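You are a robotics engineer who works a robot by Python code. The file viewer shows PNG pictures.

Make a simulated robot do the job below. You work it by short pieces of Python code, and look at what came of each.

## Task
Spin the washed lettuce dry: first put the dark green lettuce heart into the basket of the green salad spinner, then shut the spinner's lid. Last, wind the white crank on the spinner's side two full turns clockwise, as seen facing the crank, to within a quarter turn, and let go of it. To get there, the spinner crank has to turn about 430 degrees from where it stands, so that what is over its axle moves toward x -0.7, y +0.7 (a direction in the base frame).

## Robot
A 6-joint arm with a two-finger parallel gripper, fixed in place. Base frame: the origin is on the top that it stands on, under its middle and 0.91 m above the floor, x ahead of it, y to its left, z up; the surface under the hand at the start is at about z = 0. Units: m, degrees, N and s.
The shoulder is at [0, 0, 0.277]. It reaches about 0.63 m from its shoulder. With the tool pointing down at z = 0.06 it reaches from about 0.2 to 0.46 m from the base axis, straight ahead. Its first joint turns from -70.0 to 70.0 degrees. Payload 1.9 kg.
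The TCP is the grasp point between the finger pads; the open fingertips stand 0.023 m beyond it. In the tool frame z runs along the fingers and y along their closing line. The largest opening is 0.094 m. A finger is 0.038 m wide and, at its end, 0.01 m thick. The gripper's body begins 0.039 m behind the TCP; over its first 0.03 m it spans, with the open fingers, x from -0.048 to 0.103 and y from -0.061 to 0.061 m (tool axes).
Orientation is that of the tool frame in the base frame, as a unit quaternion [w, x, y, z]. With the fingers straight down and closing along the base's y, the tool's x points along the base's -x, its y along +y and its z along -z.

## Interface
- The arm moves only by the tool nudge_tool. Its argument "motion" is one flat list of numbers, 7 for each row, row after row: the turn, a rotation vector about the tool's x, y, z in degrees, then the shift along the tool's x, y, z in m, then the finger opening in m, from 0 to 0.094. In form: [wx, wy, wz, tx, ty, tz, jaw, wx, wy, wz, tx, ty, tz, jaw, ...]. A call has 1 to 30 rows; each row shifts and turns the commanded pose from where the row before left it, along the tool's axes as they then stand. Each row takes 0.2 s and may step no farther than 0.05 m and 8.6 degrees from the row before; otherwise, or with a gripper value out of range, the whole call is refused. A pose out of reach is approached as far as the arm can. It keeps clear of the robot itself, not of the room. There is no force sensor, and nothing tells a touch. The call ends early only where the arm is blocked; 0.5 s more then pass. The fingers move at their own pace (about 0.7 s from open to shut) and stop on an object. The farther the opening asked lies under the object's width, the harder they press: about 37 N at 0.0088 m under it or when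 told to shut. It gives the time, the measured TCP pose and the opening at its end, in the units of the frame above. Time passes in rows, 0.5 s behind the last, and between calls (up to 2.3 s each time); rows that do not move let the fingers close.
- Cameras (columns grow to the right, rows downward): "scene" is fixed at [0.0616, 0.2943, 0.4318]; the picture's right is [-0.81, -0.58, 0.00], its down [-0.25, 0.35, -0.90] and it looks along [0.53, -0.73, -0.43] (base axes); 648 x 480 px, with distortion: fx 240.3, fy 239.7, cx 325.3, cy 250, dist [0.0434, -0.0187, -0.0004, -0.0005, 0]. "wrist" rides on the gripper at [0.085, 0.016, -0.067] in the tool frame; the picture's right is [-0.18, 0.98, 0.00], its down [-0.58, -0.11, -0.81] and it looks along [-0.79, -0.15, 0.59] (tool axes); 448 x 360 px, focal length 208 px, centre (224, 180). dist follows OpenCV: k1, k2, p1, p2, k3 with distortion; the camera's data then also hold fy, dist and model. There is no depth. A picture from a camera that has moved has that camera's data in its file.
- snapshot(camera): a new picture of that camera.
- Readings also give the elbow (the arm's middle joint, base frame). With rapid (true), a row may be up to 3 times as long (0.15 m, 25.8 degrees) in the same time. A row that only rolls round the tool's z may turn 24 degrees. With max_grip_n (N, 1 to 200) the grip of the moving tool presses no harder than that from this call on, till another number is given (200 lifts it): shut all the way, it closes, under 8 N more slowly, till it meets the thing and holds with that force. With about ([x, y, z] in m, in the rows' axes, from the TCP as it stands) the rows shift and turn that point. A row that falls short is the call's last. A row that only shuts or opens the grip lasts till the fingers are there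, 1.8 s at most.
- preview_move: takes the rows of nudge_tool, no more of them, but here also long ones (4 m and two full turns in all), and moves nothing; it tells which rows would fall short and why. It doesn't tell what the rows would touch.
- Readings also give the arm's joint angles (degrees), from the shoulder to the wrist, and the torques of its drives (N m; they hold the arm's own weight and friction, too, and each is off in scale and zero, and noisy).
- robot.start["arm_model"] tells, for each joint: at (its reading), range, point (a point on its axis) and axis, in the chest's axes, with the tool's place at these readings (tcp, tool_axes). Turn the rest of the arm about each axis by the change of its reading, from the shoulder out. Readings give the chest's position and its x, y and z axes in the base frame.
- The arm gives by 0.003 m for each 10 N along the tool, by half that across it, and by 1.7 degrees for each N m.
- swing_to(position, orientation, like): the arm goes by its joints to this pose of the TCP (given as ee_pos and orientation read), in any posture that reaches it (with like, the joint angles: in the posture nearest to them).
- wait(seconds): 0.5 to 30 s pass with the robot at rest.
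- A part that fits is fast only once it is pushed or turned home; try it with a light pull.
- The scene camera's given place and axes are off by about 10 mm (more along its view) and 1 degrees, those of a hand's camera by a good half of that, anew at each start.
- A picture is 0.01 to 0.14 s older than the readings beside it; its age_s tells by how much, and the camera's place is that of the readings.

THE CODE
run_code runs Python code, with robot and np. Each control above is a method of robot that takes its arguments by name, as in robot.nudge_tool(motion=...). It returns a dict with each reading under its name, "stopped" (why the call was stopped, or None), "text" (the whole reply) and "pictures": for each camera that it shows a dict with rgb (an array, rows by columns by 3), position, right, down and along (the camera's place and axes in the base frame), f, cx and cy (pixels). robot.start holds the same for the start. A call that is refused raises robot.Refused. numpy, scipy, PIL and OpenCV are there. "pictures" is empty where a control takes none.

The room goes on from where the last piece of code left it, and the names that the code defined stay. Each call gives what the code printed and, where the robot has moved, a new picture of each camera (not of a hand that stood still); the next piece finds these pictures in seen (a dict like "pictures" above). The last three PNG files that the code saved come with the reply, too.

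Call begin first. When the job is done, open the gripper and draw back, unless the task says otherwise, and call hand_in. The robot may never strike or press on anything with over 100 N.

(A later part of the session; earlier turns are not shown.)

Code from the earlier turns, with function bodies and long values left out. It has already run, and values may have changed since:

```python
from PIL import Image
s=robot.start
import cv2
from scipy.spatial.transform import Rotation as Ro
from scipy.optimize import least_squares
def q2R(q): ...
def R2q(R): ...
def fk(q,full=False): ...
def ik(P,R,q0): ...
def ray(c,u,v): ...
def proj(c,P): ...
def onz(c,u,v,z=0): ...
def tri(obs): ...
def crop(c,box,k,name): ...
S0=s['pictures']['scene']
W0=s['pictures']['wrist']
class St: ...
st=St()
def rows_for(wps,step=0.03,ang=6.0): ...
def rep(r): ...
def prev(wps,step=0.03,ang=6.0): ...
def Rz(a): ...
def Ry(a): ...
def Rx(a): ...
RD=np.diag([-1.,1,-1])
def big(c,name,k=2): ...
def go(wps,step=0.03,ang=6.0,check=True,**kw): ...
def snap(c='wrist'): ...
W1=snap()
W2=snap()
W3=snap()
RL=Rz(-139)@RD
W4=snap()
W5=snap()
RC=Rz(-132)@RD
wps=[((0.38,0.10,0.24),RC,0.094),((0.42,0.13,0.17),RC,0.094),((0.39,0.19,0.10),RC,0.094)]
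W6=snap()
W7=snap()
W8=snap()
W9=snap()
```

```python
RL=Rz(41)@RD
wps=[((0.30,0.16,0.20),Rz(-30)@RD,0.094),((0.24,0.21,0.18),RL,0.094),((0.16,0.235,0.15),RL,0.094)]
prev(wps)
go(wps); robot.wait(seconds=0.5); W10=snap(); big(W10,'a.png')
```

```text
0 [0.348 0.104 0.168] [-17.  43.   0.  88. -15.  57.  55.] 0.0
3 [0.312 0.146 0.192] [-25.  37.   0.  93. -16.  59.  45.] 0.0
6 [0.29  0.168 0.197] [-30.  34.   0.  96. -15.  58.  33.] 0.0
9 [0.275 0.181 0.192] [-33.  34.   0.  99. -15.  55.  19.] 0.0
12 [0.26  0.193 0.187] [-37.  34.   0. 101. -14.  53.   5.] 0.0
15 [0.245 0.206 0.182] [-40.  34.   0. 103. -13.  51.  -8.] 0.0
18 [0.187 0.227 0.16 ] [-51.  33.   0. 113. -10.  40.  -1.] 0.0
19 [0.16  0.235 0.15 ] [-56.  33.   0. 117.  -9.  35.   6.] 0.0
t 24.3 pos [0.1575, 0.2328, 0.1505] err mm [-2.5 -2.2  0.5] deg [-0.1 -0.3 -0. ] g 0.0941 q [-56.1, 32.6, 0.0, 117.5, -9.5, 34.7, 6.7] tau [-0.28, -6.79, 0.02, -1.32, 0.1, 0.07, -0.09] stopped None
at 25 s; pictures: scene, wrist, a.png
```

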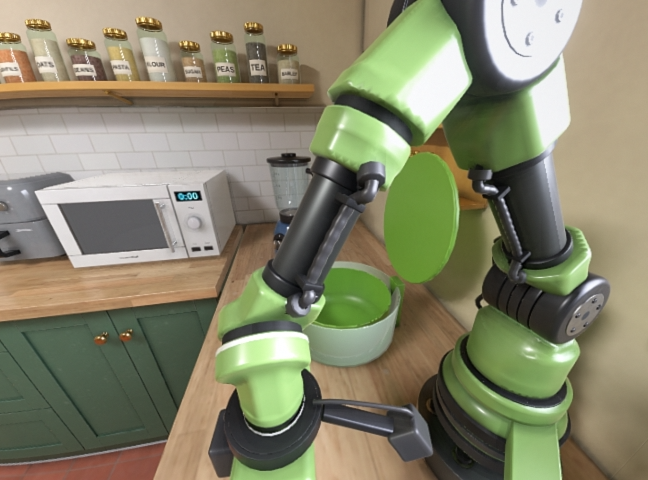

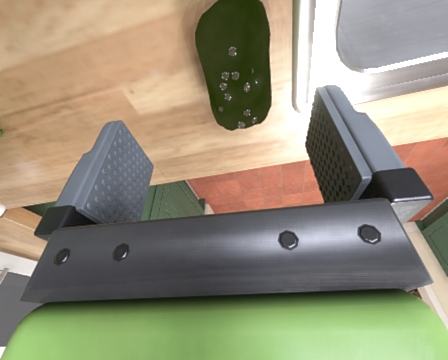

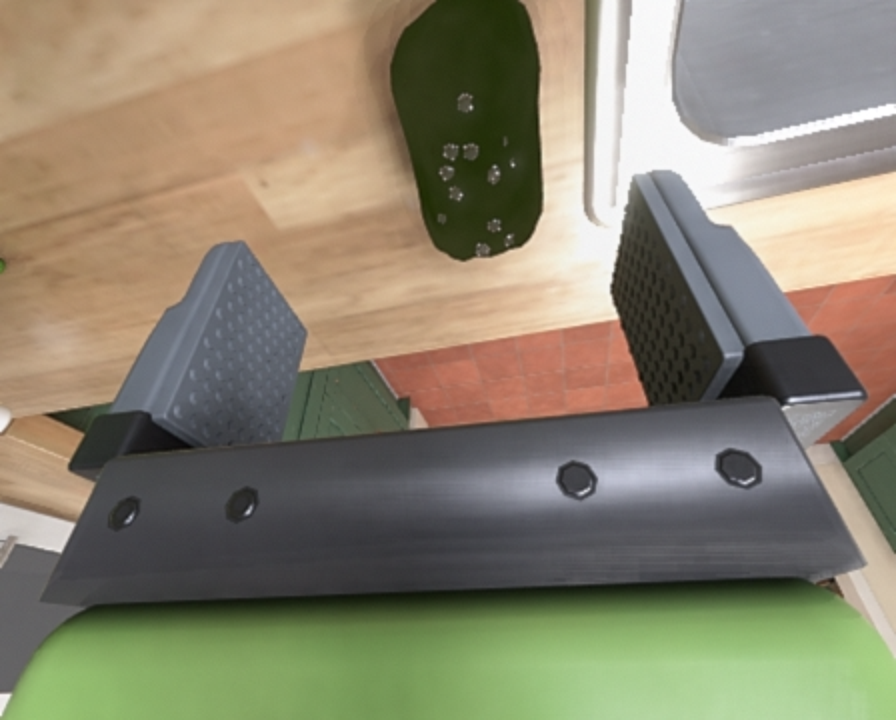

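```python
print('drop',tri([(W10,232.5,51),(W4,139,51.5),(W3,196.7,85.6)]))
def lmask(c,seed):
    im=cv2.GaussianBlur(c['rgb'],(3,3),0).astype(int)
    m=((im[...,2]<45)&(im[...,1]>=im[...,0])&(im[...,1]<110)&(im[...,1]-im[...,2]>8)).astype(np.uint8)
    m=cv2.morphologyEx(m,cv2.MORPH_CLOSE,np.ones((5,5),np.uint8))
    n,l=cv2.connectedComponents(m);m=(l==l[seed[1],seed[0]]).astype(np.uint8)
    cs,_=cv2.findContours(m,cv2.RETR_EXTERNAL,cv2.CHAIN_APPROX_NONE);h=cv2.convexHull(max(cs,key=len))
    o=np.zeros_like(m);cv2.fillPoly(o,[h],1);return cv2.dilate(o,np.ones((2,2),np.uint8))
V=[(W2,(120,15)),(W3,(180,72)),(W4,(148,20)),(W6,(35,70)),(W7,(40,130)),(W10,(230,25))]
G=np.stack(np.meshgrid(np.arange(.1,.27,.002),np.arange(.17,.34,.002),np.arange(0,.08,.002),indexing='ij'),-1).reshape(-1,3)
ok=np.ones(len(G),bool)
for c,sd in V:
    m=lmask(c,sd);uv=np.round(proj(c,G)).astype(int);ins=(uv[:,0]>=0)&(uv[:,0]<448)&(uv[:,1]>=0)&(uv[:,1]<360)
    k=np.ones(len(G),bool);k[ins]=m[uv[ins,1],uv[ins,0]]>0;ok&=k;print(m.sum(),ok.sum())
H=G[ok];c0=H.mean(0);w,v=np.linalg.eigh(np.cov(H[:,:2].T));ax=v[:,1]*np.sign(v[0,1]);n=np.array([-ax[1],ax[0]])
print(c0,np.degrees(np.arctan2(ax[1],ax[0])))
for z in np.arange(0,.07,.006):
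    h=H[abs(H[:,2]-z)<1e-4]
    if len(h): a=(h[:,:2]-c0[:2])@ax;b=(h[:,:2]-c0[:2])@n;print(round(z,3),np.round([a.min(),a.max(),b.min(),b.max()],3))
```

```text
drop (array([0.1443, 0.2389, 0.0396]), [array([7. , 9.5]), array([ 5.1, -1.6]), array([2.7, 1.1])])
1787 133630
953 52931
2546 46258
3784 41337
3718 40081
8094 28504
[0.1725 0.2588 0.0265] 42.720859092810436
0.0 [-0.046  0.052 -0.009  0.033]
0.006 [-0.046  0.056 -0.016  0.032]
0.012 [-0.046  0.054 -0.022  0.032]
0.018 [-0.047  0.052 -0.028  0.031]
0.024 [-0.047  0.047 -0.032  0.028]
0.03 [-0.047  0.042 -0.031  0.024]
0.036 [-0.046  0.038 -0.03   0.021]
0.042 [-0.045  0.032 -0.028  0.017]
0.048 [-0.04   0.028 -0.027  0.014]
0.054 [-0.034  0.022 -0.026  0.01 ]
0.06 [-0.027  0.018 -0.025  0.006]
0.066 [-0.021  0.012 -0.023  0.002]
at 25 s; pictures: none, as the robot has not moved
```

```python
ims=[]
for c,sd in V:
    m=lmask(c,sd);im=c['rgb'].copy();cs,_=cv2.findContours(m,cv2.RETR_EXTERNAL,cv2.CHAIN_APPROX_NONE);cv2.drawContours(im,cs,-1,(255,0,0),1)
    h=cv2.convexHull(np.round(proj(c,H)).astype(np.int32));cv2.drawContours(im,[h],-1,(0,255,255),1)
    ims.append(im[:200,:300])
Image.fromarray(np.vstack([np.hstack(ims[:2]),np.hstack(ims[2:4]),np.hstack(ims[4:])])).resize((1200,1200)).save('a.png')
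for c,sd in V: print(c['position'],c['age_s'])
```

```text
[0.3075 0.0283 0.5443] 0.05
[ 0.2763 -0.0234  0.5431] 0.033
[0.3234 0.2039 0.3862] 0.049
[0.4493 0.1513 0.3058] 0.049
[0.4849 0.1808 0.2339] 0.048
[0.0829 0.1887 0.2174] 0.023
at 25 s; pictures: a.png
```

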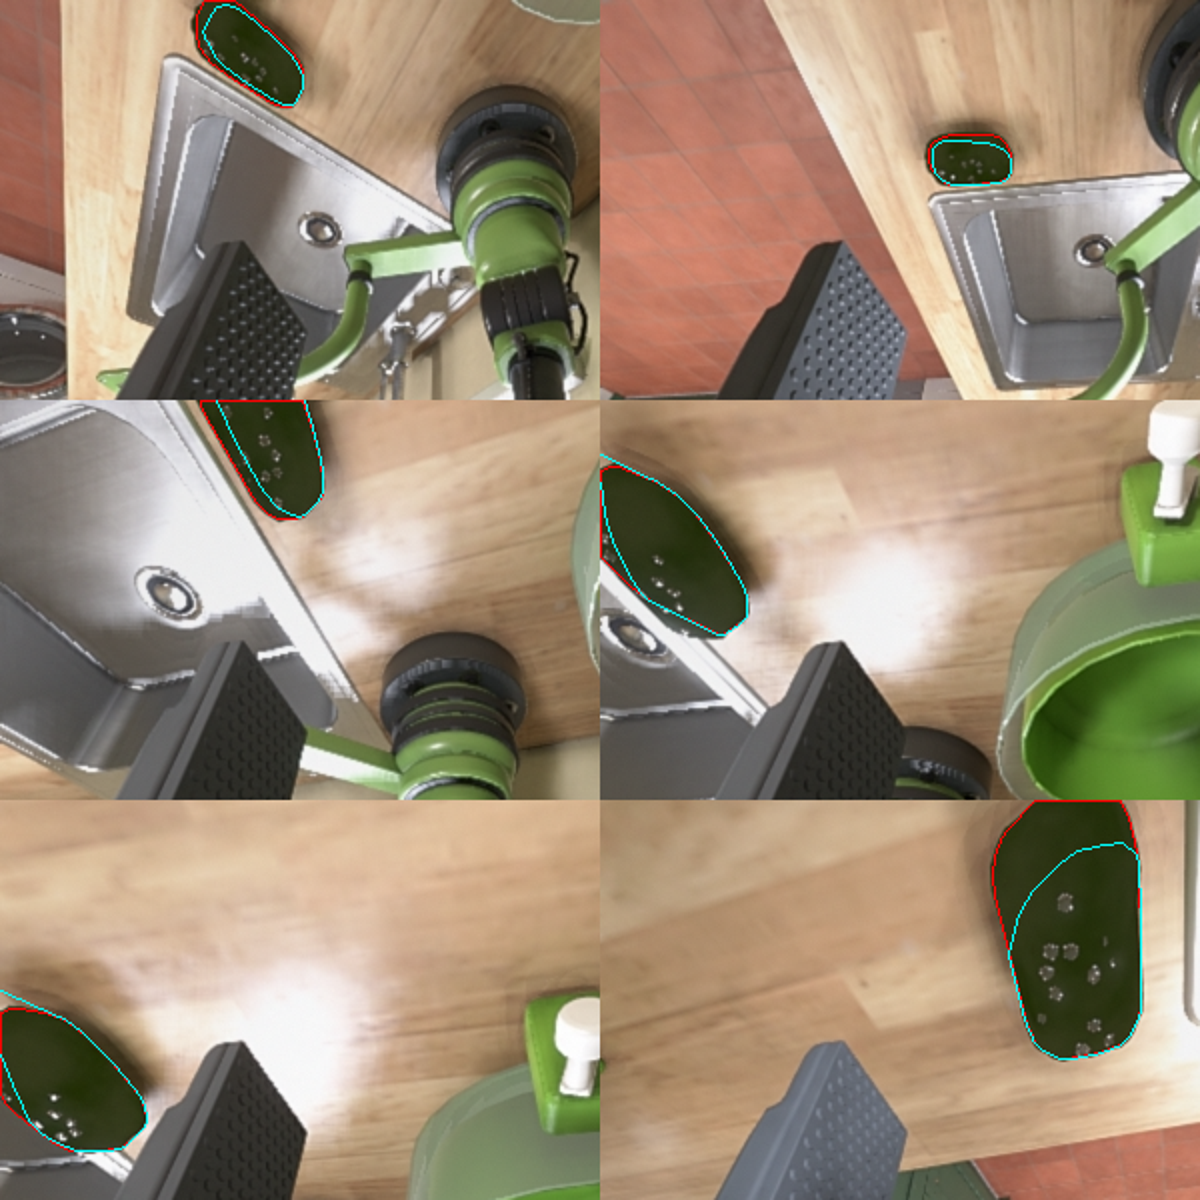

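```python
WS=[W0,W1,W2,W3,W4,W6,W7,W8,W9,W10]
RES=0.001;X0,Y0=-0.05,-0.45;NX,NY=750,900
gx,gy=np.meshgrid(X0+np.arange(NX)*RES,Y0+np.arange(NY)*RES);GP=np.c_[gx.ravel(),gy.ravel(),np.zeros(gx.size)]
hand=np.zeros((360,448),np.uint8)
cv2.fillPoly(hand,[np.array([(0,235),(30,228),(100,120),(125,115),(158,165),(152,215),(318,198),(300,145),(312,82),(345,80),(440,195),(448,280),(448,360),(0,360)])],1)
def rect(c,wr=True):
    uv=proj(c,GP).astype(np.float32);dep=(GP-c['position'])@c['along']
    uv[dep<0.05]=-100
    mx,my=uv[:,0].reshape(NY,NX),uv[:,1].reshape(NY,NX)
    im=c['rgb'].astype(int);wood=((im[...,0]>im[...,1]+8)&(im[...,1]>im[...,2]+5)).astype(np.uint8)
    if wr: wood[hand>0]=0
    m=cv2.remap(wood,mx,my,cv2.INTER_NEAREST);m[(gx+gy>0.63)|(gx+gy<-0.2)]=0
    g=cv2.remap(cv2.cvtColor(c['rgb'],cv2.COLOR_RGB2GRAY).astype(np.float32),mx,my,cv2.INTER_CUBIC)
    mf=m.astype(np.float32)
    lo=cv2.GaussianBlur(g*mf,(0,0),10)/(cv2.GaussianBlur(mf,(0,0),10)+1e-6)
    return cv2.GaussianBlur((g-lo)*mf,(0,0),1.2),cv2.erode(m,np.ones((5,5),np.uint8))
RC_=[rect(c) for c in WS]+[rect(S0,False)]
CS=WS+[S0]
def matches(RC_,CS,sr=22,h=28,thr=0.75):
    M=[]
    for i in range(len(CS)):
        for j in range(i+1,len(CS)):
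            (a,ma),(b,mb)=RC_[i],RC_[j]
            both=cv2.erode(ma&mb,np.ones((2*h+1,2*h+1),np.uint8))
            for y in range(60,NY-60,22):
                for x in range(60,NX-60,22):
                    if not both[y,x]: continue
                    t=a[y-h:y+h+1,x-h:x+h+1];w=b[y-h-sr:y+h+sr+1,x-h-sr:x+h+sr+1]
                    r_=cv2.matchTemplate(w,t,cv2.TM_CCOEFF_NORMED);_,mx,_,(px,py)=cv2.minMaxLoc(r_)
                    if mx<thr or px in(0,2*sr) or py in (0,2*sr): continue
                    Hs=-np.array([[r_[py,px+1]-2*mx+r_[py,px-1],(r_[py+1,px+1]+r_[py-1,px-1]-r_[py+1,px-1]-r_[py-1,px+1])/4],[0,r_[py+1,px]-2*mx+r_[py-1,px]]]);Hs[1,0]=Hs[0,1]
                    ev,evec=np.linalg.eigh(Hs)
                    if ev[0]<=0.0005: continue
                    gd=np.array([r_[py,px+1]-r_[py,px-1],r_[py+1,px]-r_[py-1,px]])/2;d=np.clip(np.linalg.solve(Hs,gd),-1,1)
                    pa=np.array([X0+x*RES,Y0+y*RES,0]);pb=pa+np.r_[(np.array([px,py])+d-sr)*RES,0]
                    M.append((i,j,proj(CS[i],pa)[0],proj(CS[j],pb)[0],(evec*np.sqrt(np.minimum(ev/0.02,1))).T,(pb-pa)[:2]))
    return M
M=matches(RC_,CS);print(len(M))
from collections import defaultdict
D=defaultdict(list)
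for m in M: D[m[:2]].append(m[5])
for k,v in D.items(): print(k,len(v),np.round(np.median(v,0)*1000,1),np.round(np.std(v,0)*1000,1))
```

```text
337
(0, 1) 26 [ 1.  18.5] [0.8 0.7]
(0, 5) 5 [16.3 17.2] [0.3 0.1]
(0, 6) 10 [16.4 16.9] [0.4 0.8]
(0, 7) 14 [12.8 16.9] [0.5 0.3]
(0, 8) 7 [ 3.9 15.2] [1.3 1.3]
(0, 9) 5 [ 7.3 -4. ] [0.7 0.3]
(0, 10) 61 [4.  3.1] [1.3 4.3]
(1, 2) 9 [18.9 -2.2] [0.6 0.3]
(1, 4) 7 [13.6  2.5] [0.8 0.8]
(1, 8) 4 [-1. -0.] [0.4 0.5]
(1, 10) 16 [ 3.  -7.8] [1.5 5. ]
(2, 3) 23 [ 1.9 -9.2] [0.4 0.3]
(2, 4) 6 [-5.7  3.8] [0.6 0.5]
(2, 5) 2 [-6.2  3.6] [0.  0.1]
(2, 6) 1 [-7.4  4. ] [0. 0.]
(2, 10) 6 [-13.5 -17.9] [0.5 0.4]
(3, 4) 4 [-7.2 11. ] [0.5 0.5]
(3, 5) 1 [-8.5 11.6] [0. 0.]
(3, 6) 1 [-11.1  12.2] [0. 0.]
(3, 9) 11 [-19.6  -8.5] [1.3 1.2]
(3, 10) 3 [-16.2  -9. ] [0.4 0.7]
(4, 5) 4 [ 0.1 -0.2] [0.3 0.3]
(4, 6) 3 [-0.7 -0. ] [0.1 0.2]
(4, 10) 15 [ -8.1 -19.1] [0.9 1.1]
(5, 6) 7 [-0.3 -0.2] [0.6 0.4]
(5, 7) 5 [-4.1 -0.7] [0.5 0.2]
(5, 8) 2 [-13.2  -2.9] [0.2 0.1]
(5, 9) 3 [-10.1 -20.7] [0.5 0.5]
(5, 10) 11 [ -9.4 -16.7] [1.4 2.2]
(6, 7) 5 [-4.  -0.7] [0.3 0.3]
(6, 8) 4 [-12.5  -2.4] [0.2 0.4]
(6, 9) 2 [ -9.6 -20.3] [0.2 0.4]
(6, 10) 14 [ -9.5 -16.1] [1.8 2.4]
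(7, 8) 1 [-8.7 -2.3] [0. 0.]
(7, 9) 3 [ -5.9 -20. ] [0.3 0.6]
(7, 10) 16 [ -6.  -15.5] [1.4 0.6]
(8, 9) 1 [  3.1 -18.4] [0. 0.]
(8, 10) 6 [  1.5 -11.9] [1.1 1.2]
(9, 10) 13 [0.7 2.9] [1.5 2.1]
at 25 s; pictures: none, as the robot has not moved
```

```python
def fix(c,x):
    B=np.c_[c['right'],c['down'],c['along']];B2=B@Ro.from_rotvec(x[3:6]).as_matrix()
    o=dict(c);o['position']=np.array(c['position'])+B@x[:3];o['right'],o['down'],o['along']=B2.T;return o
def res(x):
    C=[fix(c,x[:6]) for c in WS]+[fix(S0,x[6:12])];o=[]
    for i,j,a,b,Wt,_ in M: o.append(Wt@(onz(C[i],*a)-onz(C[j],*b))[:2]*1000/0.5)
    return np.r_[np.concatenate(o),x[:3]/0.007,x[3:6]/0.012,x[6:9]/0.012,x[9:12]/0.018]
sol=least_squares(res,np.zeros(12),loss='soft_l1',x_scale=0.01);XC=sol.x
print(XC[:3]*1000,np.degrees(XC[3:6]),XC[6:9]*1000,np.degrees(XC[9:]),np.std(sol.fun)*.5)
print(np.sqrt(np.diag(np.linalg.inv(sol.jac.T@sol.jac)))*1000)
def FW(c): return fix(c,XC[:6])
def FS(c): return fix(c,XC[6:])
print('drop',tri([(FW(W10),232.5,51),(FW(W4),139,51.5),(FW(W3),196.7,85.6)]))
ok=np.ones(len(G),bool)
for c,sd in V:
    m=lmask(c,sd);uv=np.round(proj(FW(c),G)).astype(int);ins=(uv[:,0]>=0)&(uv[:,0]<448)&(uv[:,1]>=0)&(uv[:,1]<360)
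    k=np.ones(len(G),bool);k[ins]=m[uv[ins,1],uv[ins,0]]>0;ok&=k;print(m.sum(),ok.sum())
H=G[ok];c0=H.mean(0);w,v=np.linalg.eigh(np.cov(H[:,:2].T));ax=v[:,1]*np.sign(v[0,1]);n=np.array([-ax[1],ax[0]])
print(c0,np.degrees(np.arctan2(ax[1],ax[0])))
for z in np.arange(0,.07,.006):
    h=H[abs(H[:,2]-z)<1e-4]
    if len(h): a=(h[:,:2]-c0[:2])@ax;b=(h[:,:2]-c0[:2])@n;print(round(z,3),np.round([a.min(),a.max(),b.min(),b.max()],3))
# finger corners as check
Rt=q2R(s['orientation']);Pt=np.array(s['ee_pos'])
for c in (W0,FW(W0)):
    print(proj(c,[Pt+Rt@np.array(p) for p in [(0.019,-0.047,0.023),(-0.019,-0.047,0.023),(0.019,0.047,0.023),(-0.019,0.047,0.023)]]))
```

```text
[0.6532 5.7473 7.5059] [0.0019 0.7728 0.2879] [-4.4472  5.2094 -5.759 ] [0.3912 0.2334 1.0717] 0.7053416545048941
[0.1981 0.1188 0.1502 0.3017 0.6514 0.3016 0.6174 0.4431 0.3483 0.6308
 0.867  1.0968]
drop (array([0.1423, 0.2332, 0.0574]), [array([-0.6,  0.1]), array([-0.3, -0.3]), array([0.2, 0.1])])
1787 151023
953 58257
2546 53930
3784 47205
3718 46176
8094 36335
[0.1681 0.2571 0.0273] 44.67799049202696
0.0 [-0.052  0.058 -0.018  0.044]
0.006 [-0.053  0.057 -0.023  0.039]
0.012 [-0.053  0.056 -0.028  0.033]
0.018 [-0.055  0.054 -0.03   0.032]
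0.024 [-0.055  0.053 -0.032  0.03 ]
0.03 [-0.055  0.05  -0.032  0.03 ]
0.036 [-0.055  0.049 -0.03   0.028]
0.042 [-0.05   0.046 -0.029  0.023]
0.048 [-0.046  0.042 -0.028  0.019]
0.054 [-0.039  0.037 -0.026  0.016]
0.06 [-0.033  0.032 -0.025  0.012]
0.066 [-0.025  0.026 -0.023  0.009]
[[135.2715 131.1682]
 [163.8312 173.3066]
 [315.043  103.381 ]
 [304.9791 156.4204]]
[[123.9805 116.5785]
 [156.363  164.4591]
 [317.1049  84.3714]
 [305.411  145.0198]]
at 25 s; pictures: none, as the robot has not moved
```

```python
RL=Rz(45)@RD
go([((0.167,0.256,0.11),RL,0.094)])
go([((0.167,0.256,0.035),RL,0.088)],step=0.015); r=robot.wait(seconds=0.5);rep(r)
```

```text
t 25.6 pos [0.1649, 0.2528, 0.1087] err mm [-2.1 -3.2 -1.3] deg [-0.4 -0.2  0.2] g 0.0941 q [-57.0, 43.2, 0.0, 111.4, -8.0, 29.7, 4.8] tau [-0.37, -7.87, 0.09, -1.26, 0.1, -0.03, -0.07] stopped None
t 27.0 pos [0.1649, 0.2545, 0.034] err mm [-2.1 -1.5 -1. ] deg [-0.2 -0.1  0.2] g 0.0878 q [-57.1, 58.2, 0.0, 107.9, -4.3, 16.2, 8.2] tau [-0.52, -8.17, 0.02, -0.94, 0.09, -0.03, 0.0] stopped None
t 27.5 pos [0.1648, 0.2545, 0.034] err mm [-2.2 -1.5 -1. ] deg [-0.2 -0.1  0.2] g 0.0878 q [-57.1, 58.2, 0.0, 107.9, -4.3, 16.1, 8.2] tau [-0.24, -9.07, -0.04, -0.73, 0.03, 0.04, -0.06] stopped None
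at 27 s; pictures: scene, wrist
```

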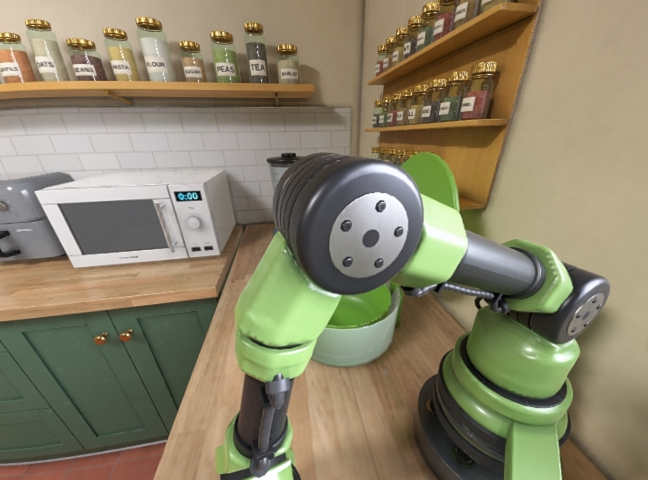

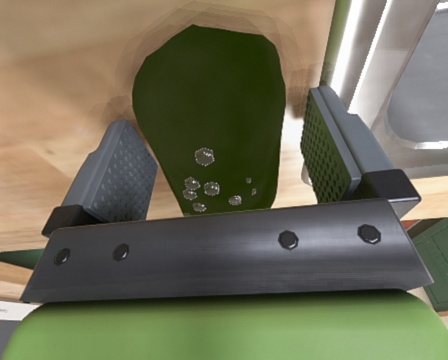

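```python
go([((0.168,0.257,0.034),RL,0.088)])
go([(st.P,RL,0.0)]*5,max_grip_n=15)
go([((0.168,0.257,0.10),RL,0.0)],step=0.015)
big(W1,'a.png',3);big(W0,'b.png',3)
```

```text
t 27.9 pos [0.1663, 0.2563, 0.0332] err mm [-1.7 -0.7 -0.8] deg [-0.2 -0.1  0.2] g 0.0878 q [-57.1, 58.5, 0.0, 107.5, -4.3, 16.3, 8.1] tau [0.11, -8.24, 0.0, -0.95, -0.03, 0.11, -0.12] stopped None
t 30.5 pos [0.1664, 0.2564, 0.0331] err mm [-1.6 -0.6 -0.9] deg [-0.2 -0.1  0.2] g 0.0597 q [-57.0, 58.5, 0.0, 107.4, -4.3, 16.4, 8.0] tau [-0.22, -8.74, -0.04, -0.78, 0.02, 0.05, -0.05] stopped None
t 32.0 pos [0.1677, 0.2575, 0.0966] err mm [-0.3  0.5 -3.4] deg [-0.2 -0.1  0.2] g 0.0597 q [-57.0, 45.8, 0.0, 110.1, -7.3, 28.1, 4.9] tau [-0.26, -9.23, 0.0, -1.36, -0.06, 0.1, -0.11] stopped None
at 32 s; pictures: scene, wrist, a.png, b.png
```

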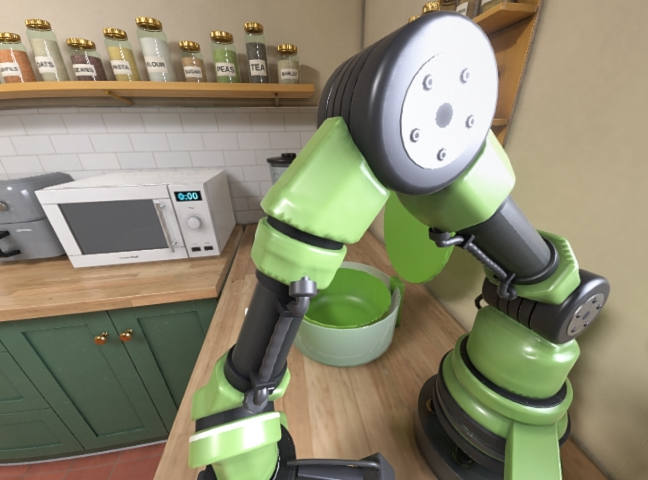

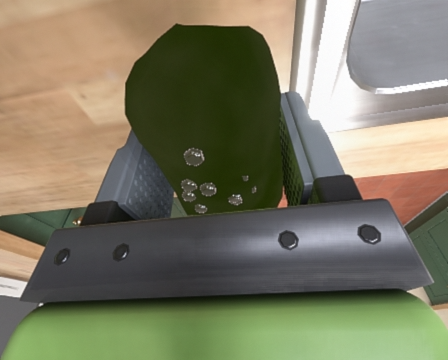

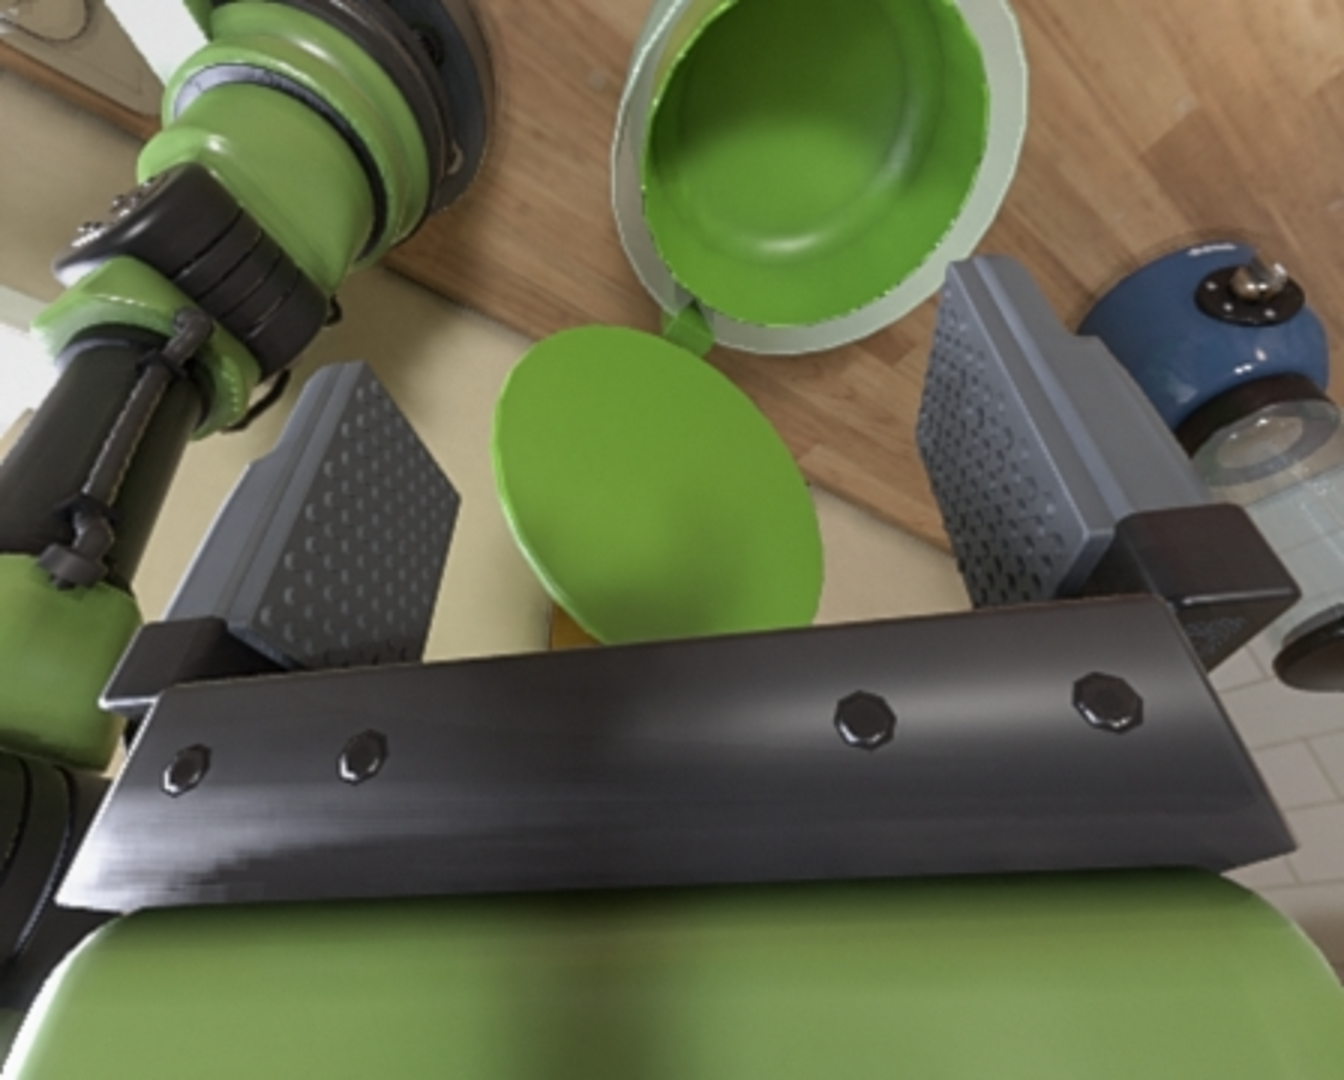

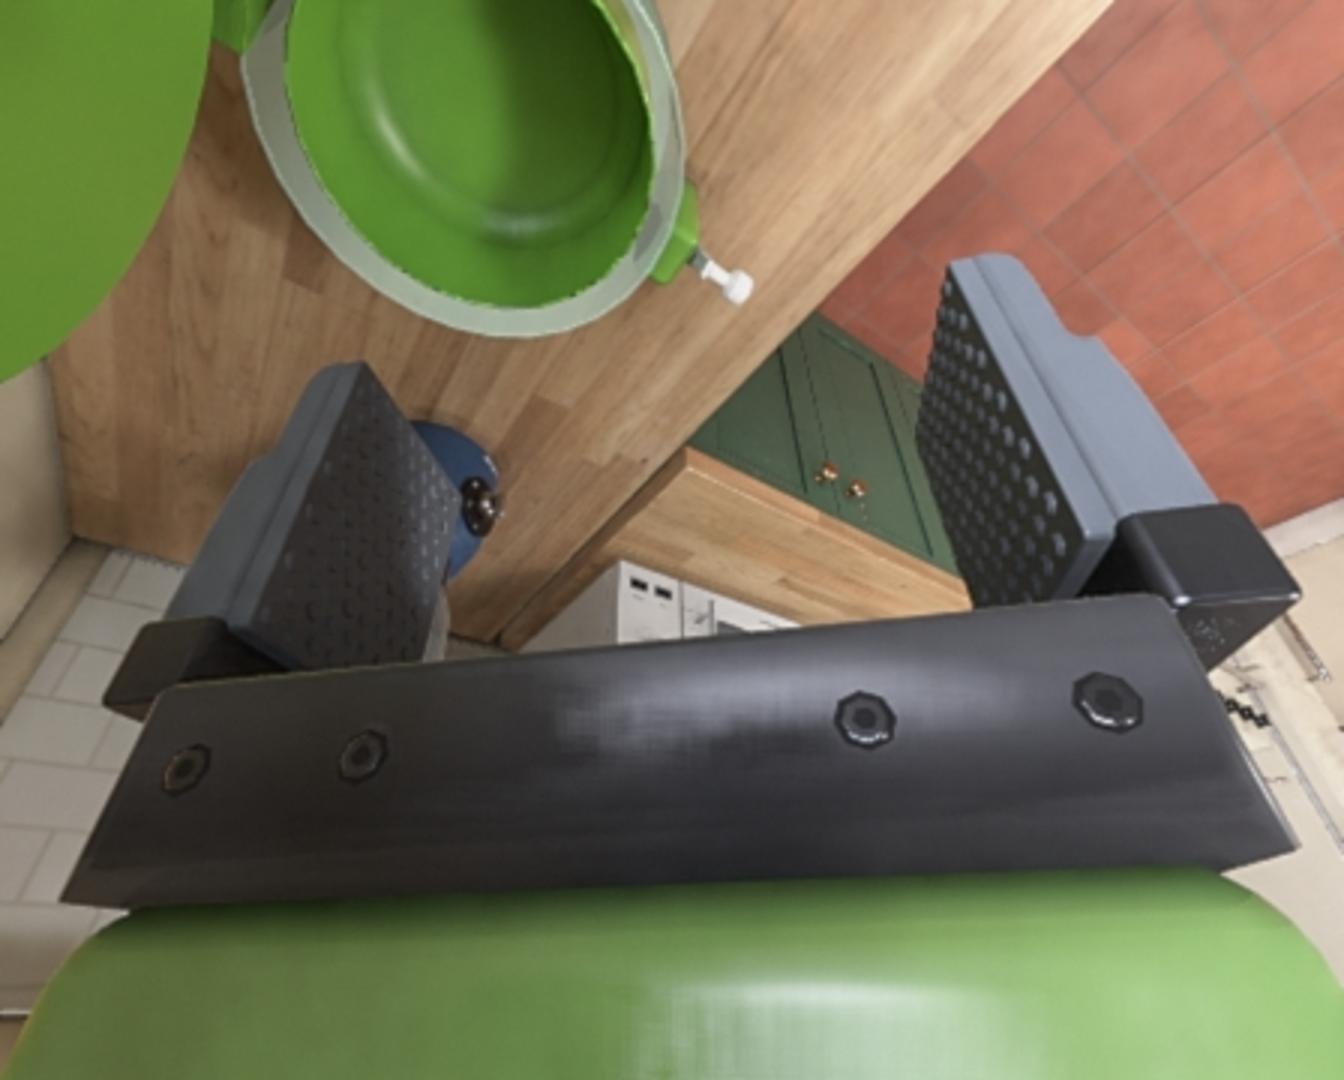

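```python
cS,c0_,c1_=FS(S0),FW(W0),FW(W1)
def sc(p): return [(230+(u)/4-.5,140+(v)/4-.5) for u,v in p]
def w3(p): return [(u/3-.5,v/3-.5) for u,v in p]
def fitcirc(obs,x0):
    def f(x): return [np.linalg.norm(onz(c,u,v,x[2])[:2]-x[:2])-x[3] for c,ps in obs for u,v in ps]
    s_=least_squares(f,x0);return s_.x,np.std(s_.fun)
bowl=[(cS,sc([(213,610),(260,535),(350,495),(440,485),(540,498),(620,535),(680,630),(620,715),(540,748),(440,757),(330,738),(250,695)])),
(c1_,w3([(612,180),(630,262),(780,354),(860,340),(1000,210),(1027,100),(1012,10)])),
(c0_,w3([(243,70),(275,170),(340,262),(440,325),(520,338),(600,318),(665,240),(682,150)]))]
bask=[(cS,sc([(248,630),(290,555),(370,520),(440,512),(540,528),(610,570),(645,630),(600,712),(450,750),(310,718)])),
(c1_,w3([(643,190),(665,270),(720,315),(790,327),(880,297),(965,200),(990,100),(965,10),(660,90)])),
(c0_,w3([(286,60),(315,170),(380,255),(450,297),(520,308),(600,280),(645,215),(655,130),(610,15)]))]
print(fitcirc(bowl,[.29,-.08,.12,.12]),fitcirc(bask,[.29,-.08,.12,.1]))
lid=[(cS,sc([(615,330),(630,210),(680,110),(740,60),(780,52),(850,90),(895,200),(902,300),(880,420),(830,520),(740,572),(680,545),(630,450)])),
(c1_,w3([(497,430),(530,350),(600,325),(700,360),(780,440),(823,550),(812,622),(560,592),(515,510)])),
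(c0_,w3([(210,20),(195,120),(150,230),(80,325),(10,375)]))]
def lidf(x):
    C=x[:3];az,el,R_=x[3:]
    n=np.array([np.cos(az)*np.cos(el),np.sin(az)*np.cos(el),np.sin(el)]);o=[]
    for c,ps in lid:
        for u,v in ps:
            p,d=ray(c,u,v);t=((C-p)@n)/(d@n);o.append(np.linalg.norm(p+t*d-C)-R_)
    return o
s_=least_squares(lidf,[.16,-.2,.25,.8,.2,.12]);print(s_.x,np.degrees(s_.x[3:5]),np.std(s_.fun))
print('hinge',tri([(cS,*sc([(668,567)])[0]),(c1_,*w3([(688,332)])[0])]))
print('blender',onz(cS,*sc([(262,470)])[0]), 'wall',onz(c1_,*w3([(385,265)])[0]),onz(c1_,*w3([(945,548)])[0]))
print('spice shelf', [ray(cS,u,v) for u,v in [(485,207)]])
```

```text
(array([ 0.2978, -0.0871,  0.1191,  0.1291]), np.float64(0.0011167217882332653)) (array([ 0.2965, -0.0859,  0.1082,  0.1113]), np.float64(0.0011788783175705171))
[ 0.1929 -0.1847  0.2712  0.7949  0.0768  0.1271] [45.5453  4.4006] 0.0015647851917252806
hinge (array([ 0.2006, -0.1753,  0.1233]), [array([ 0.1, -0. ]), array([ 0.1, -0.1])])
blender [ 0.6487 -0.3167  0.    ] wall [-0.0714 -0.1397  0.    ] [ 0.5114 -0.7095  0.    ]
spice shelf [(array([0.0609, 0.3029, 0.4296]), array([ 0.0239, -0.9727, -0.231 ]))]
at 32 s; pictures: none, as the robot has not moved
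```

```python
Pt=np.array([0.2496,0.1604,0.3201]);Rt=Rz(-139)@RD
def intool(c,u,v,Pt,Rt,y):
    o,d=ray(c,u,v);o=Rt.T@(o-Pt);d=Rt.T@d;return o+d*(y-o[1])/d[1]
for y in (0.035,0.016,-0.005):
    print(y,[np.round(intool(cS,u,v,Pt,Rt,y)[[0,2]],3) for u,v in [(116,178),(121,157),(140,154),(158,185),(138,195),(131,145),(298,175),(298,205),(196,150),(281,150)]])
# overlay floor circles
def circ(C,R_,n=np.array([0,0,1.])):
    a=np.cross(n,[1,0,0.1]);a/=np.linalg.norm(a);b=np.cross(n,a);t=np.linspace(0,2*np.pi,60)[:,None]
    return np.array(C)+R_*(np.cos(t)*a+np.sin(t)*b)
def over(c,curves,box,k):
    im=np.array(Image.fromarray(c['rgb']).crop(box).resize(((box[2]-box[0])*k,(box[3]-box[1])*k),Image.BICUBIC))
    for P,col in curves:
        uv=(proj(c,P)-np.array(box[:2])+.5)*k-.5
        if len(uv)==1: cv2.circle(im,tuple(int(x) for x in np.round(uv[0])),3,col,-1)
        else: cv2.polylines(im,[np.round(uv).astype(np.int32)],False,col,1,cv2.LINE_AA)
    return im
C=np.array([0.297,-0.0865])
cur=[(circ([*C,0.015],0.08),(255,0,0)),(circ([*C,0.03],0.08),(0,0,255)),(circ([*C,0.0],0.11),(255,255,0))]
Image.fromarray(np.vstack([over(c0_,cur,(60,0,260,120),4),over(c1_,cur,(170,0,370,120),4),over(cS,cur,(240,250,440,370),4)])).save('a.png')
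```

```text
0.035 [array([ 0.128, -0.073]), array([ 0.117, -0.092]), array([ 0.1  , -0.095]), array([ 0.093, -0.066]), array([ 0.114, -0.056]), array([ 0.105, -0.103]), array([-0.047, -0.072]), array([-0.045, -0.04 ]), array([ 0.049, -0.098]), array([-0.032, -0.097])]
0.016 [array([ 0.116, -0.076]), array([ 0.105, -0.093]), array([ 0.089, -0.096]), array([ 0.083, -0.069]), array([ 0.103, -0.06 ]), array([ 0.094, -0.103]), array([-0.047, -0.075]), array([-0.045, -0.045]), array([ 0.042, -0.099]), array([-0.033, -0.098])]
-0.005 [array([ 0.102, -0.079]), array([ 0.092, -0.095]), array([ 0.077, -0.097]), array([ 0.071, -0.072]), array([ 0.09 , -0.064]), array([ 0.082, -0.104]), array([-0.048, -0.078]), array([-0.046, -0.051]), array([ 0.034, -0.099]), array([-0.034, -0.099])]
at 32 s; pictures: a.png
```

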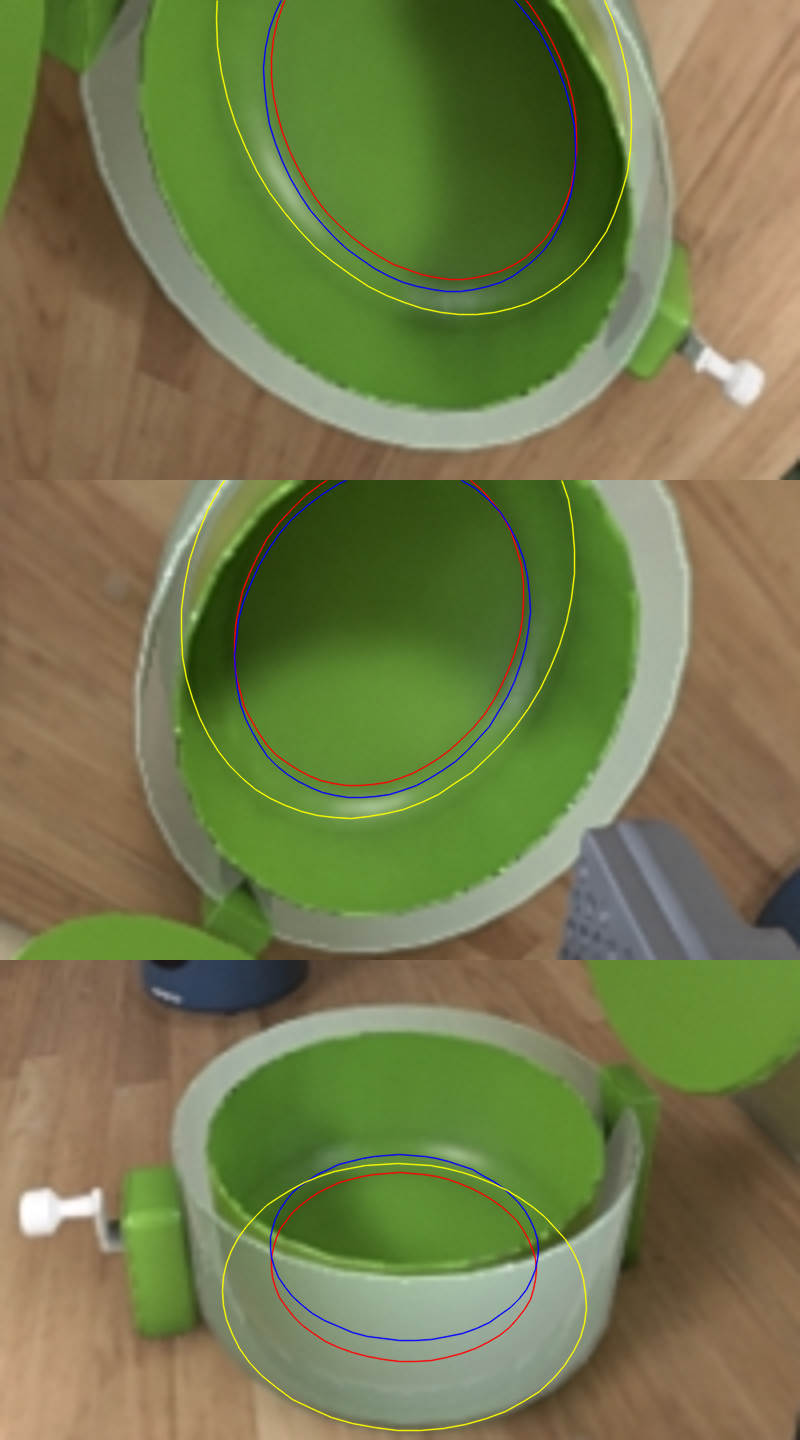

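```python
RP=Rz(35)@RD;Pp=np.r_[C,0]-0.022*RP[:,0]
wps=[((0.20,0.24,0.19),RL,0),((0.30,0.08,0.19),RP,0),((Pp[0],Pp[1],0.19),RP,0)]
prev(wps+[((Pp[0],Pp[1],0.05),RP,0)])
go(wps,step=0.022)
```

```text
0 [0.176 0.253 0.122] [-55.  41.   0. 110.  -9.  34.   2.] 0.0
3 [0.2  0.24 0.19] [-50.  31.   0. 105. -14.  51.  -8.] 0.0
6 [0.243 0.171 0.19 ] [-35.  29.   0. 110. -13.  48. -18.] 0.0
9 [0.286 0.103 0.19 ] [-20.  30.   0. 108. -13.  50. -30.] 0.0
12 [0.305 0.029 0.19 ] [ -5.  30.   0. 107. -13.  50. -43.] 0.0
15 [ 0.313 -0.048  0.19 ] [  9.  32.   0. 103. -14.  52. -58.] 0.0
18 [ 0.315 -0.074  0.134] [ 13.  42.   0. 104. -10.  40. -59.] 0.0
21 [ 0.315 -0.074  0.05 ] [ 13.  57.   0. 102.  -6.  24. -54.] 0.0
t 36.9 pos [0.3138, -0.0759, 0.1882] err mm [-1.2 -2.  -1.8] deg [0.2 0.2 0.3] g 0.0597 q [13.7, 33.1, 0.0, 101.1, -14.0, 53.5, -63.3] tau [0.01, -9.28, 0.06, -1.66, -0.05, -0.04, -0.01] stopped None
at 37 s; pictures: scene, wrist
```

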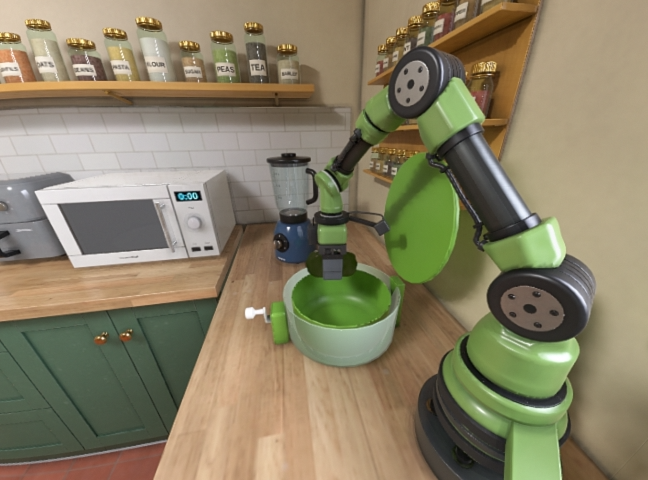

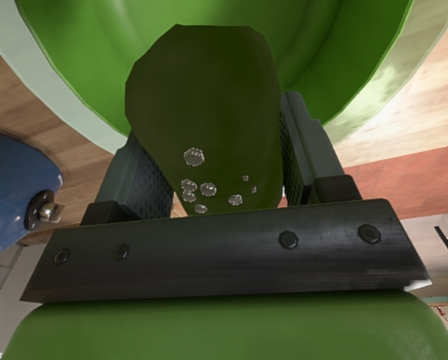

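```python
go([((Pp[0],Pp[1],0.10),RP,0)],step=0.018); a=snap('scene');crop(a,(230,140,470,380),4,'a.png')
go([((Pp[0],Pp[1],0.066),RP,0)],step=0.01); a=snap('scene');crop(a,(230,140,470,380),4,'b.png')
```

```text
t 38.3 pos [0.3145, -0.0751, 0.0989] err mm [-0.5 -1.2 -1.1] deg [0.2 0.2 0.2] g 0.0597 q [13.4, 47.5, 0.0, 104.3, -8.1, 32.8, -57.3] tau [0.23, -8.83, 0.07, -1.16, 0.09, -0.05, -0.01] stopped None
t 39.5 pos [0.314, -0.0755, 0.0663] err mm [-1.  -1.6  0.3] deg [0.2 0.2 0.2] g 0.0597 q [13.5, 53.7, 0.0, 103.2, -6.5, 26.8, -55.9] tau [-0.39, -8.96, 0.0, -1.24, 0.04, -0.05, -0.01] stopped None
at 40 s; pictures: scene, wrist, a.png, b.png
```

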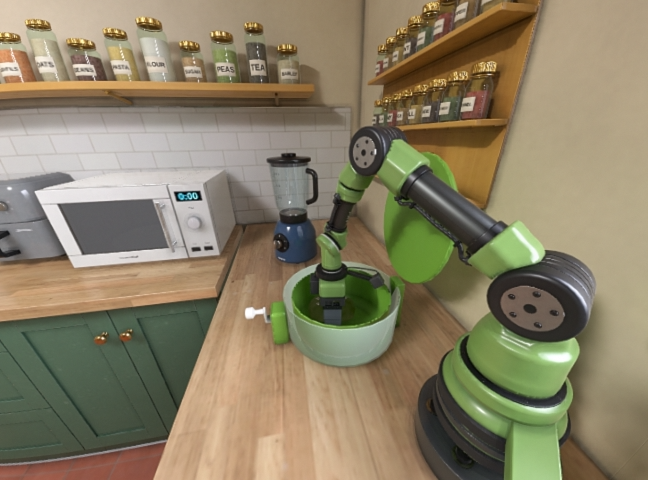

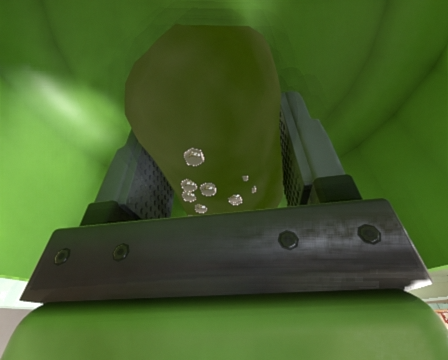

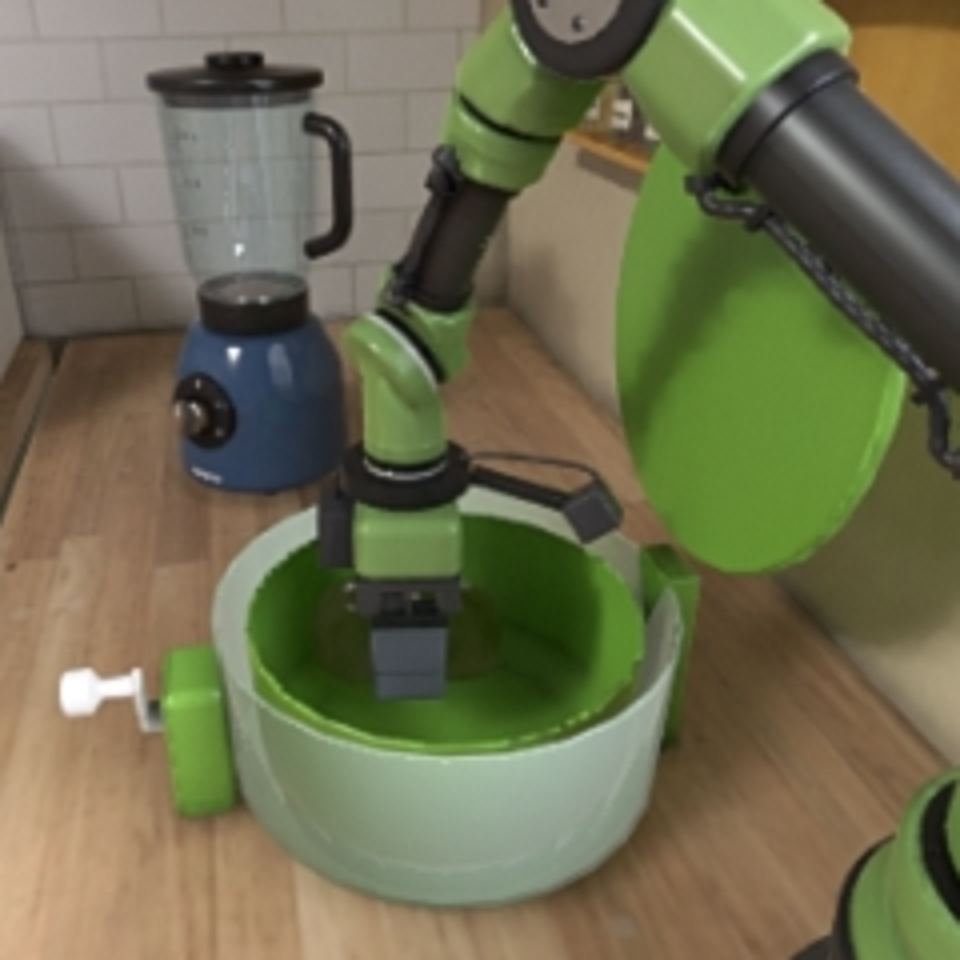

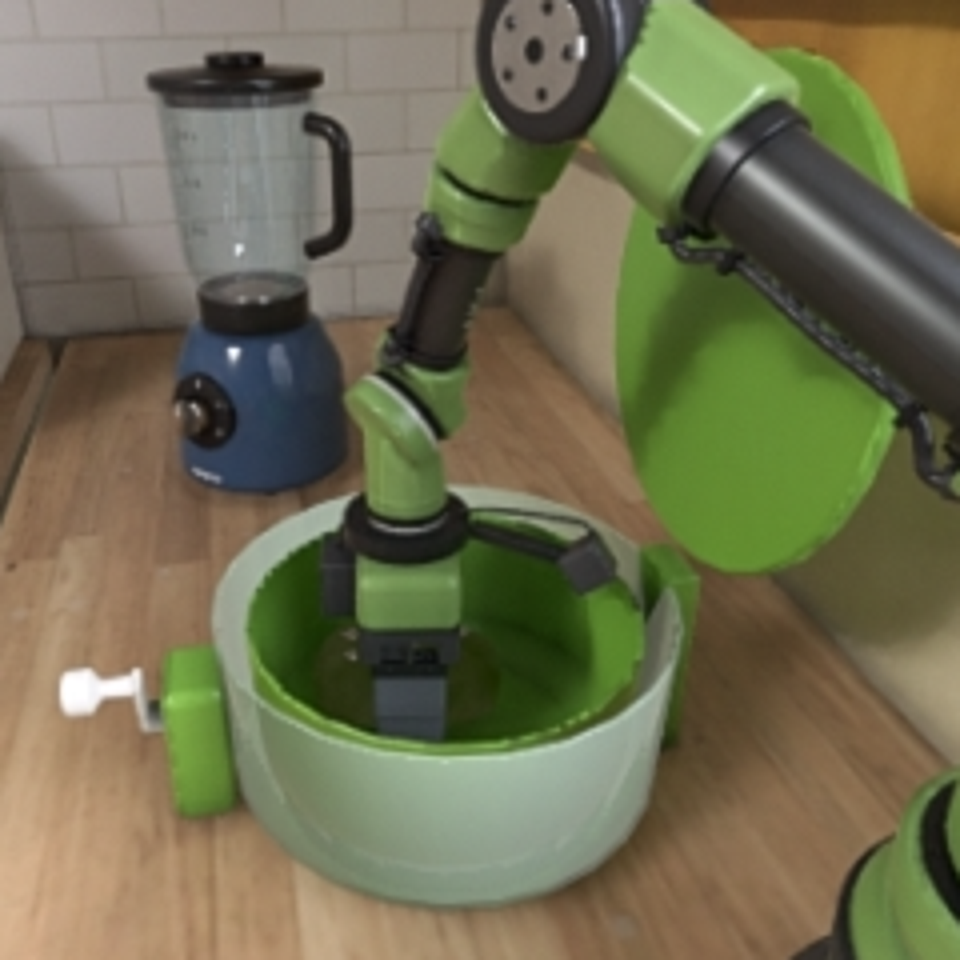

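```python
Pp=np.r_[C,0]-0.013*RP[:,0]+[0.001,0.001,0]
go([((Pp[0],Pp[1],0.060),RP,0)],step=0.01)
ref=snap()
def shift(a,b,box):
    A=cv2.cvtColor(a['rgb'],cv2.COLOR_RGB2GRAY).astype(np.float32);B=cv2.cvtColor(b['rgb'],cv2.COLOR_RGB2GRAY).astype(np.float32)
    t=A[box[1]:box[3],box[0]:box[2]];w=B[box[1]-12:box[3]+12,box[0]-12:box[2]+12]
    r_=cv2.matchTemplate(w,t,cv2.TM_CCOEFF_NORMED);_,mx,_,p=cv2.minMaxLoc(r_);return np.array(p)-12,round(mx,2)
for z in (0.057,0.054,0.051,0.048):
    r=go([((Pp[0],Pp[1],z),RP,0)]);sh=shift(ref,snap(),(178,145,245,205));print(sh)
    if abs(sh[0]).max()>=1 or r['joint torques'][1]>-7.3: break
```

```text
t 40.2 pos [0.3094, -0.0797, 0.0612] err mm [ 0.8 -1.7  1.2] deg [0.2 0.2 0.3] g 0.0597 q [14.4, 54.4, 0.0, 104.4, -5.9, 24.6, -56.3] tau [0.14, -8.98, 0.09, -0.91, -0.06, -0.04, -0.01] stopped None
t 40.7 pos [0.3083, -0.0797, 0.0575] err mm [-0.3 -1.7  0.5] deg [0.2 0.2 0.3] g 0.0597 q [14.6, 54.9, 0.0, 104.5, -5.8, 24.0, -56.2] tau [0.16, -8.88, 0.04, -0.9, 0.05, -0.04, -0.01] stopped None
(array([0, 0]), 1.0)
t 41.3 pos [0.3088, -0.0783, 0.0532] err mm [ 0.2 -0.3 -0.8] deg [0.2 0.2 0.3] g 0.0597 q [14.3, 55.6, 0.0, 104.3, -5.6, 23.4, -55.8] tau [-0.52, -9.14, -0.03, -0.98, 0.1, -0.03, -0.07] stopped None
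(array([0, 0]), 0.99)
t 41.9 pos [0.3087, -0.0784, 0.0516] err mm [ 0.1 -0.4  0.6] deg [0.2 0.2 0.3] g 0.0597 q [14.3, 56.1, 0.0, 104.2, -5.5, 22.9, -55.7] tau [-0.26, -8.88, 0.05, -1.14, 0.08, -0.05, -0.01] stopped None
(array([0, 0]), 0.99)
t 42.5 pos [0.3093, -0.0781, 0.0483] err mm [ 0.7 -0.1  0.3] deg [0.2 0.2 0.3] g 0.0597 q [14.3, 56.7, 0.0, 104.0, -5.3, 22.4, -55.6] tau [-0.23, -8.95, -0.03, -1.21, 0.06, -0.03, -0.02] stopped None
(array([0, 0]), 0.99)
at 43 s; pictures: scene, wrist
```

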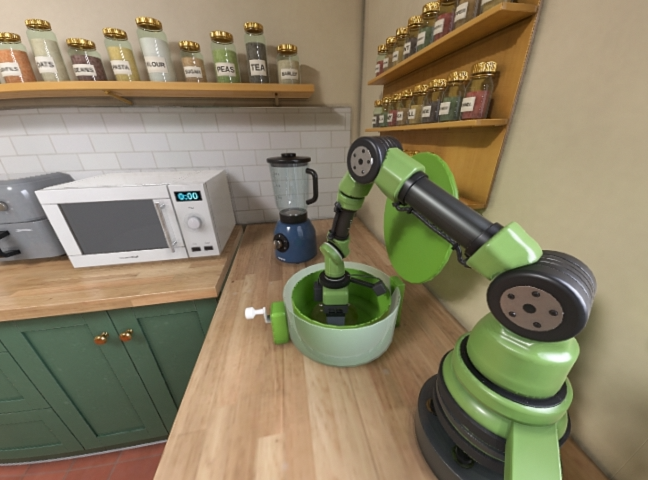

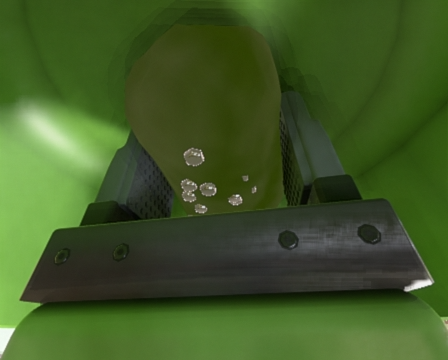

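```python
for z in (0.0455,0.043,0.0405):
    r=go([((Pp[0],Pp[1],z),RP,0)]);sh=shift(ref,snap(),(178,145,245,205));print(sh)
    if abs(sh[0]).max()>=1 or r['joint torques'][1]>-8.0: break
crop(snap('scene'),(230,140,470,380),4,'a.png')
```

```text
t 43.0 pos [0.3093, -0.0781, 0.0478] err mm [ 0.7 -0.1  2.3] deg [0.2 0.2 0.2] g 0.0596 q [14.3, 56.9, 0.0, 103.9, -5.4, 22.4, -55.5] tau [-0.37, -7.76, -0.02, -1.04, -0.05, 0.0, -0.04] stopped None
(array([0, 0]), 0.99)
at 43 s; pictures: scene, wrist, a.png
```

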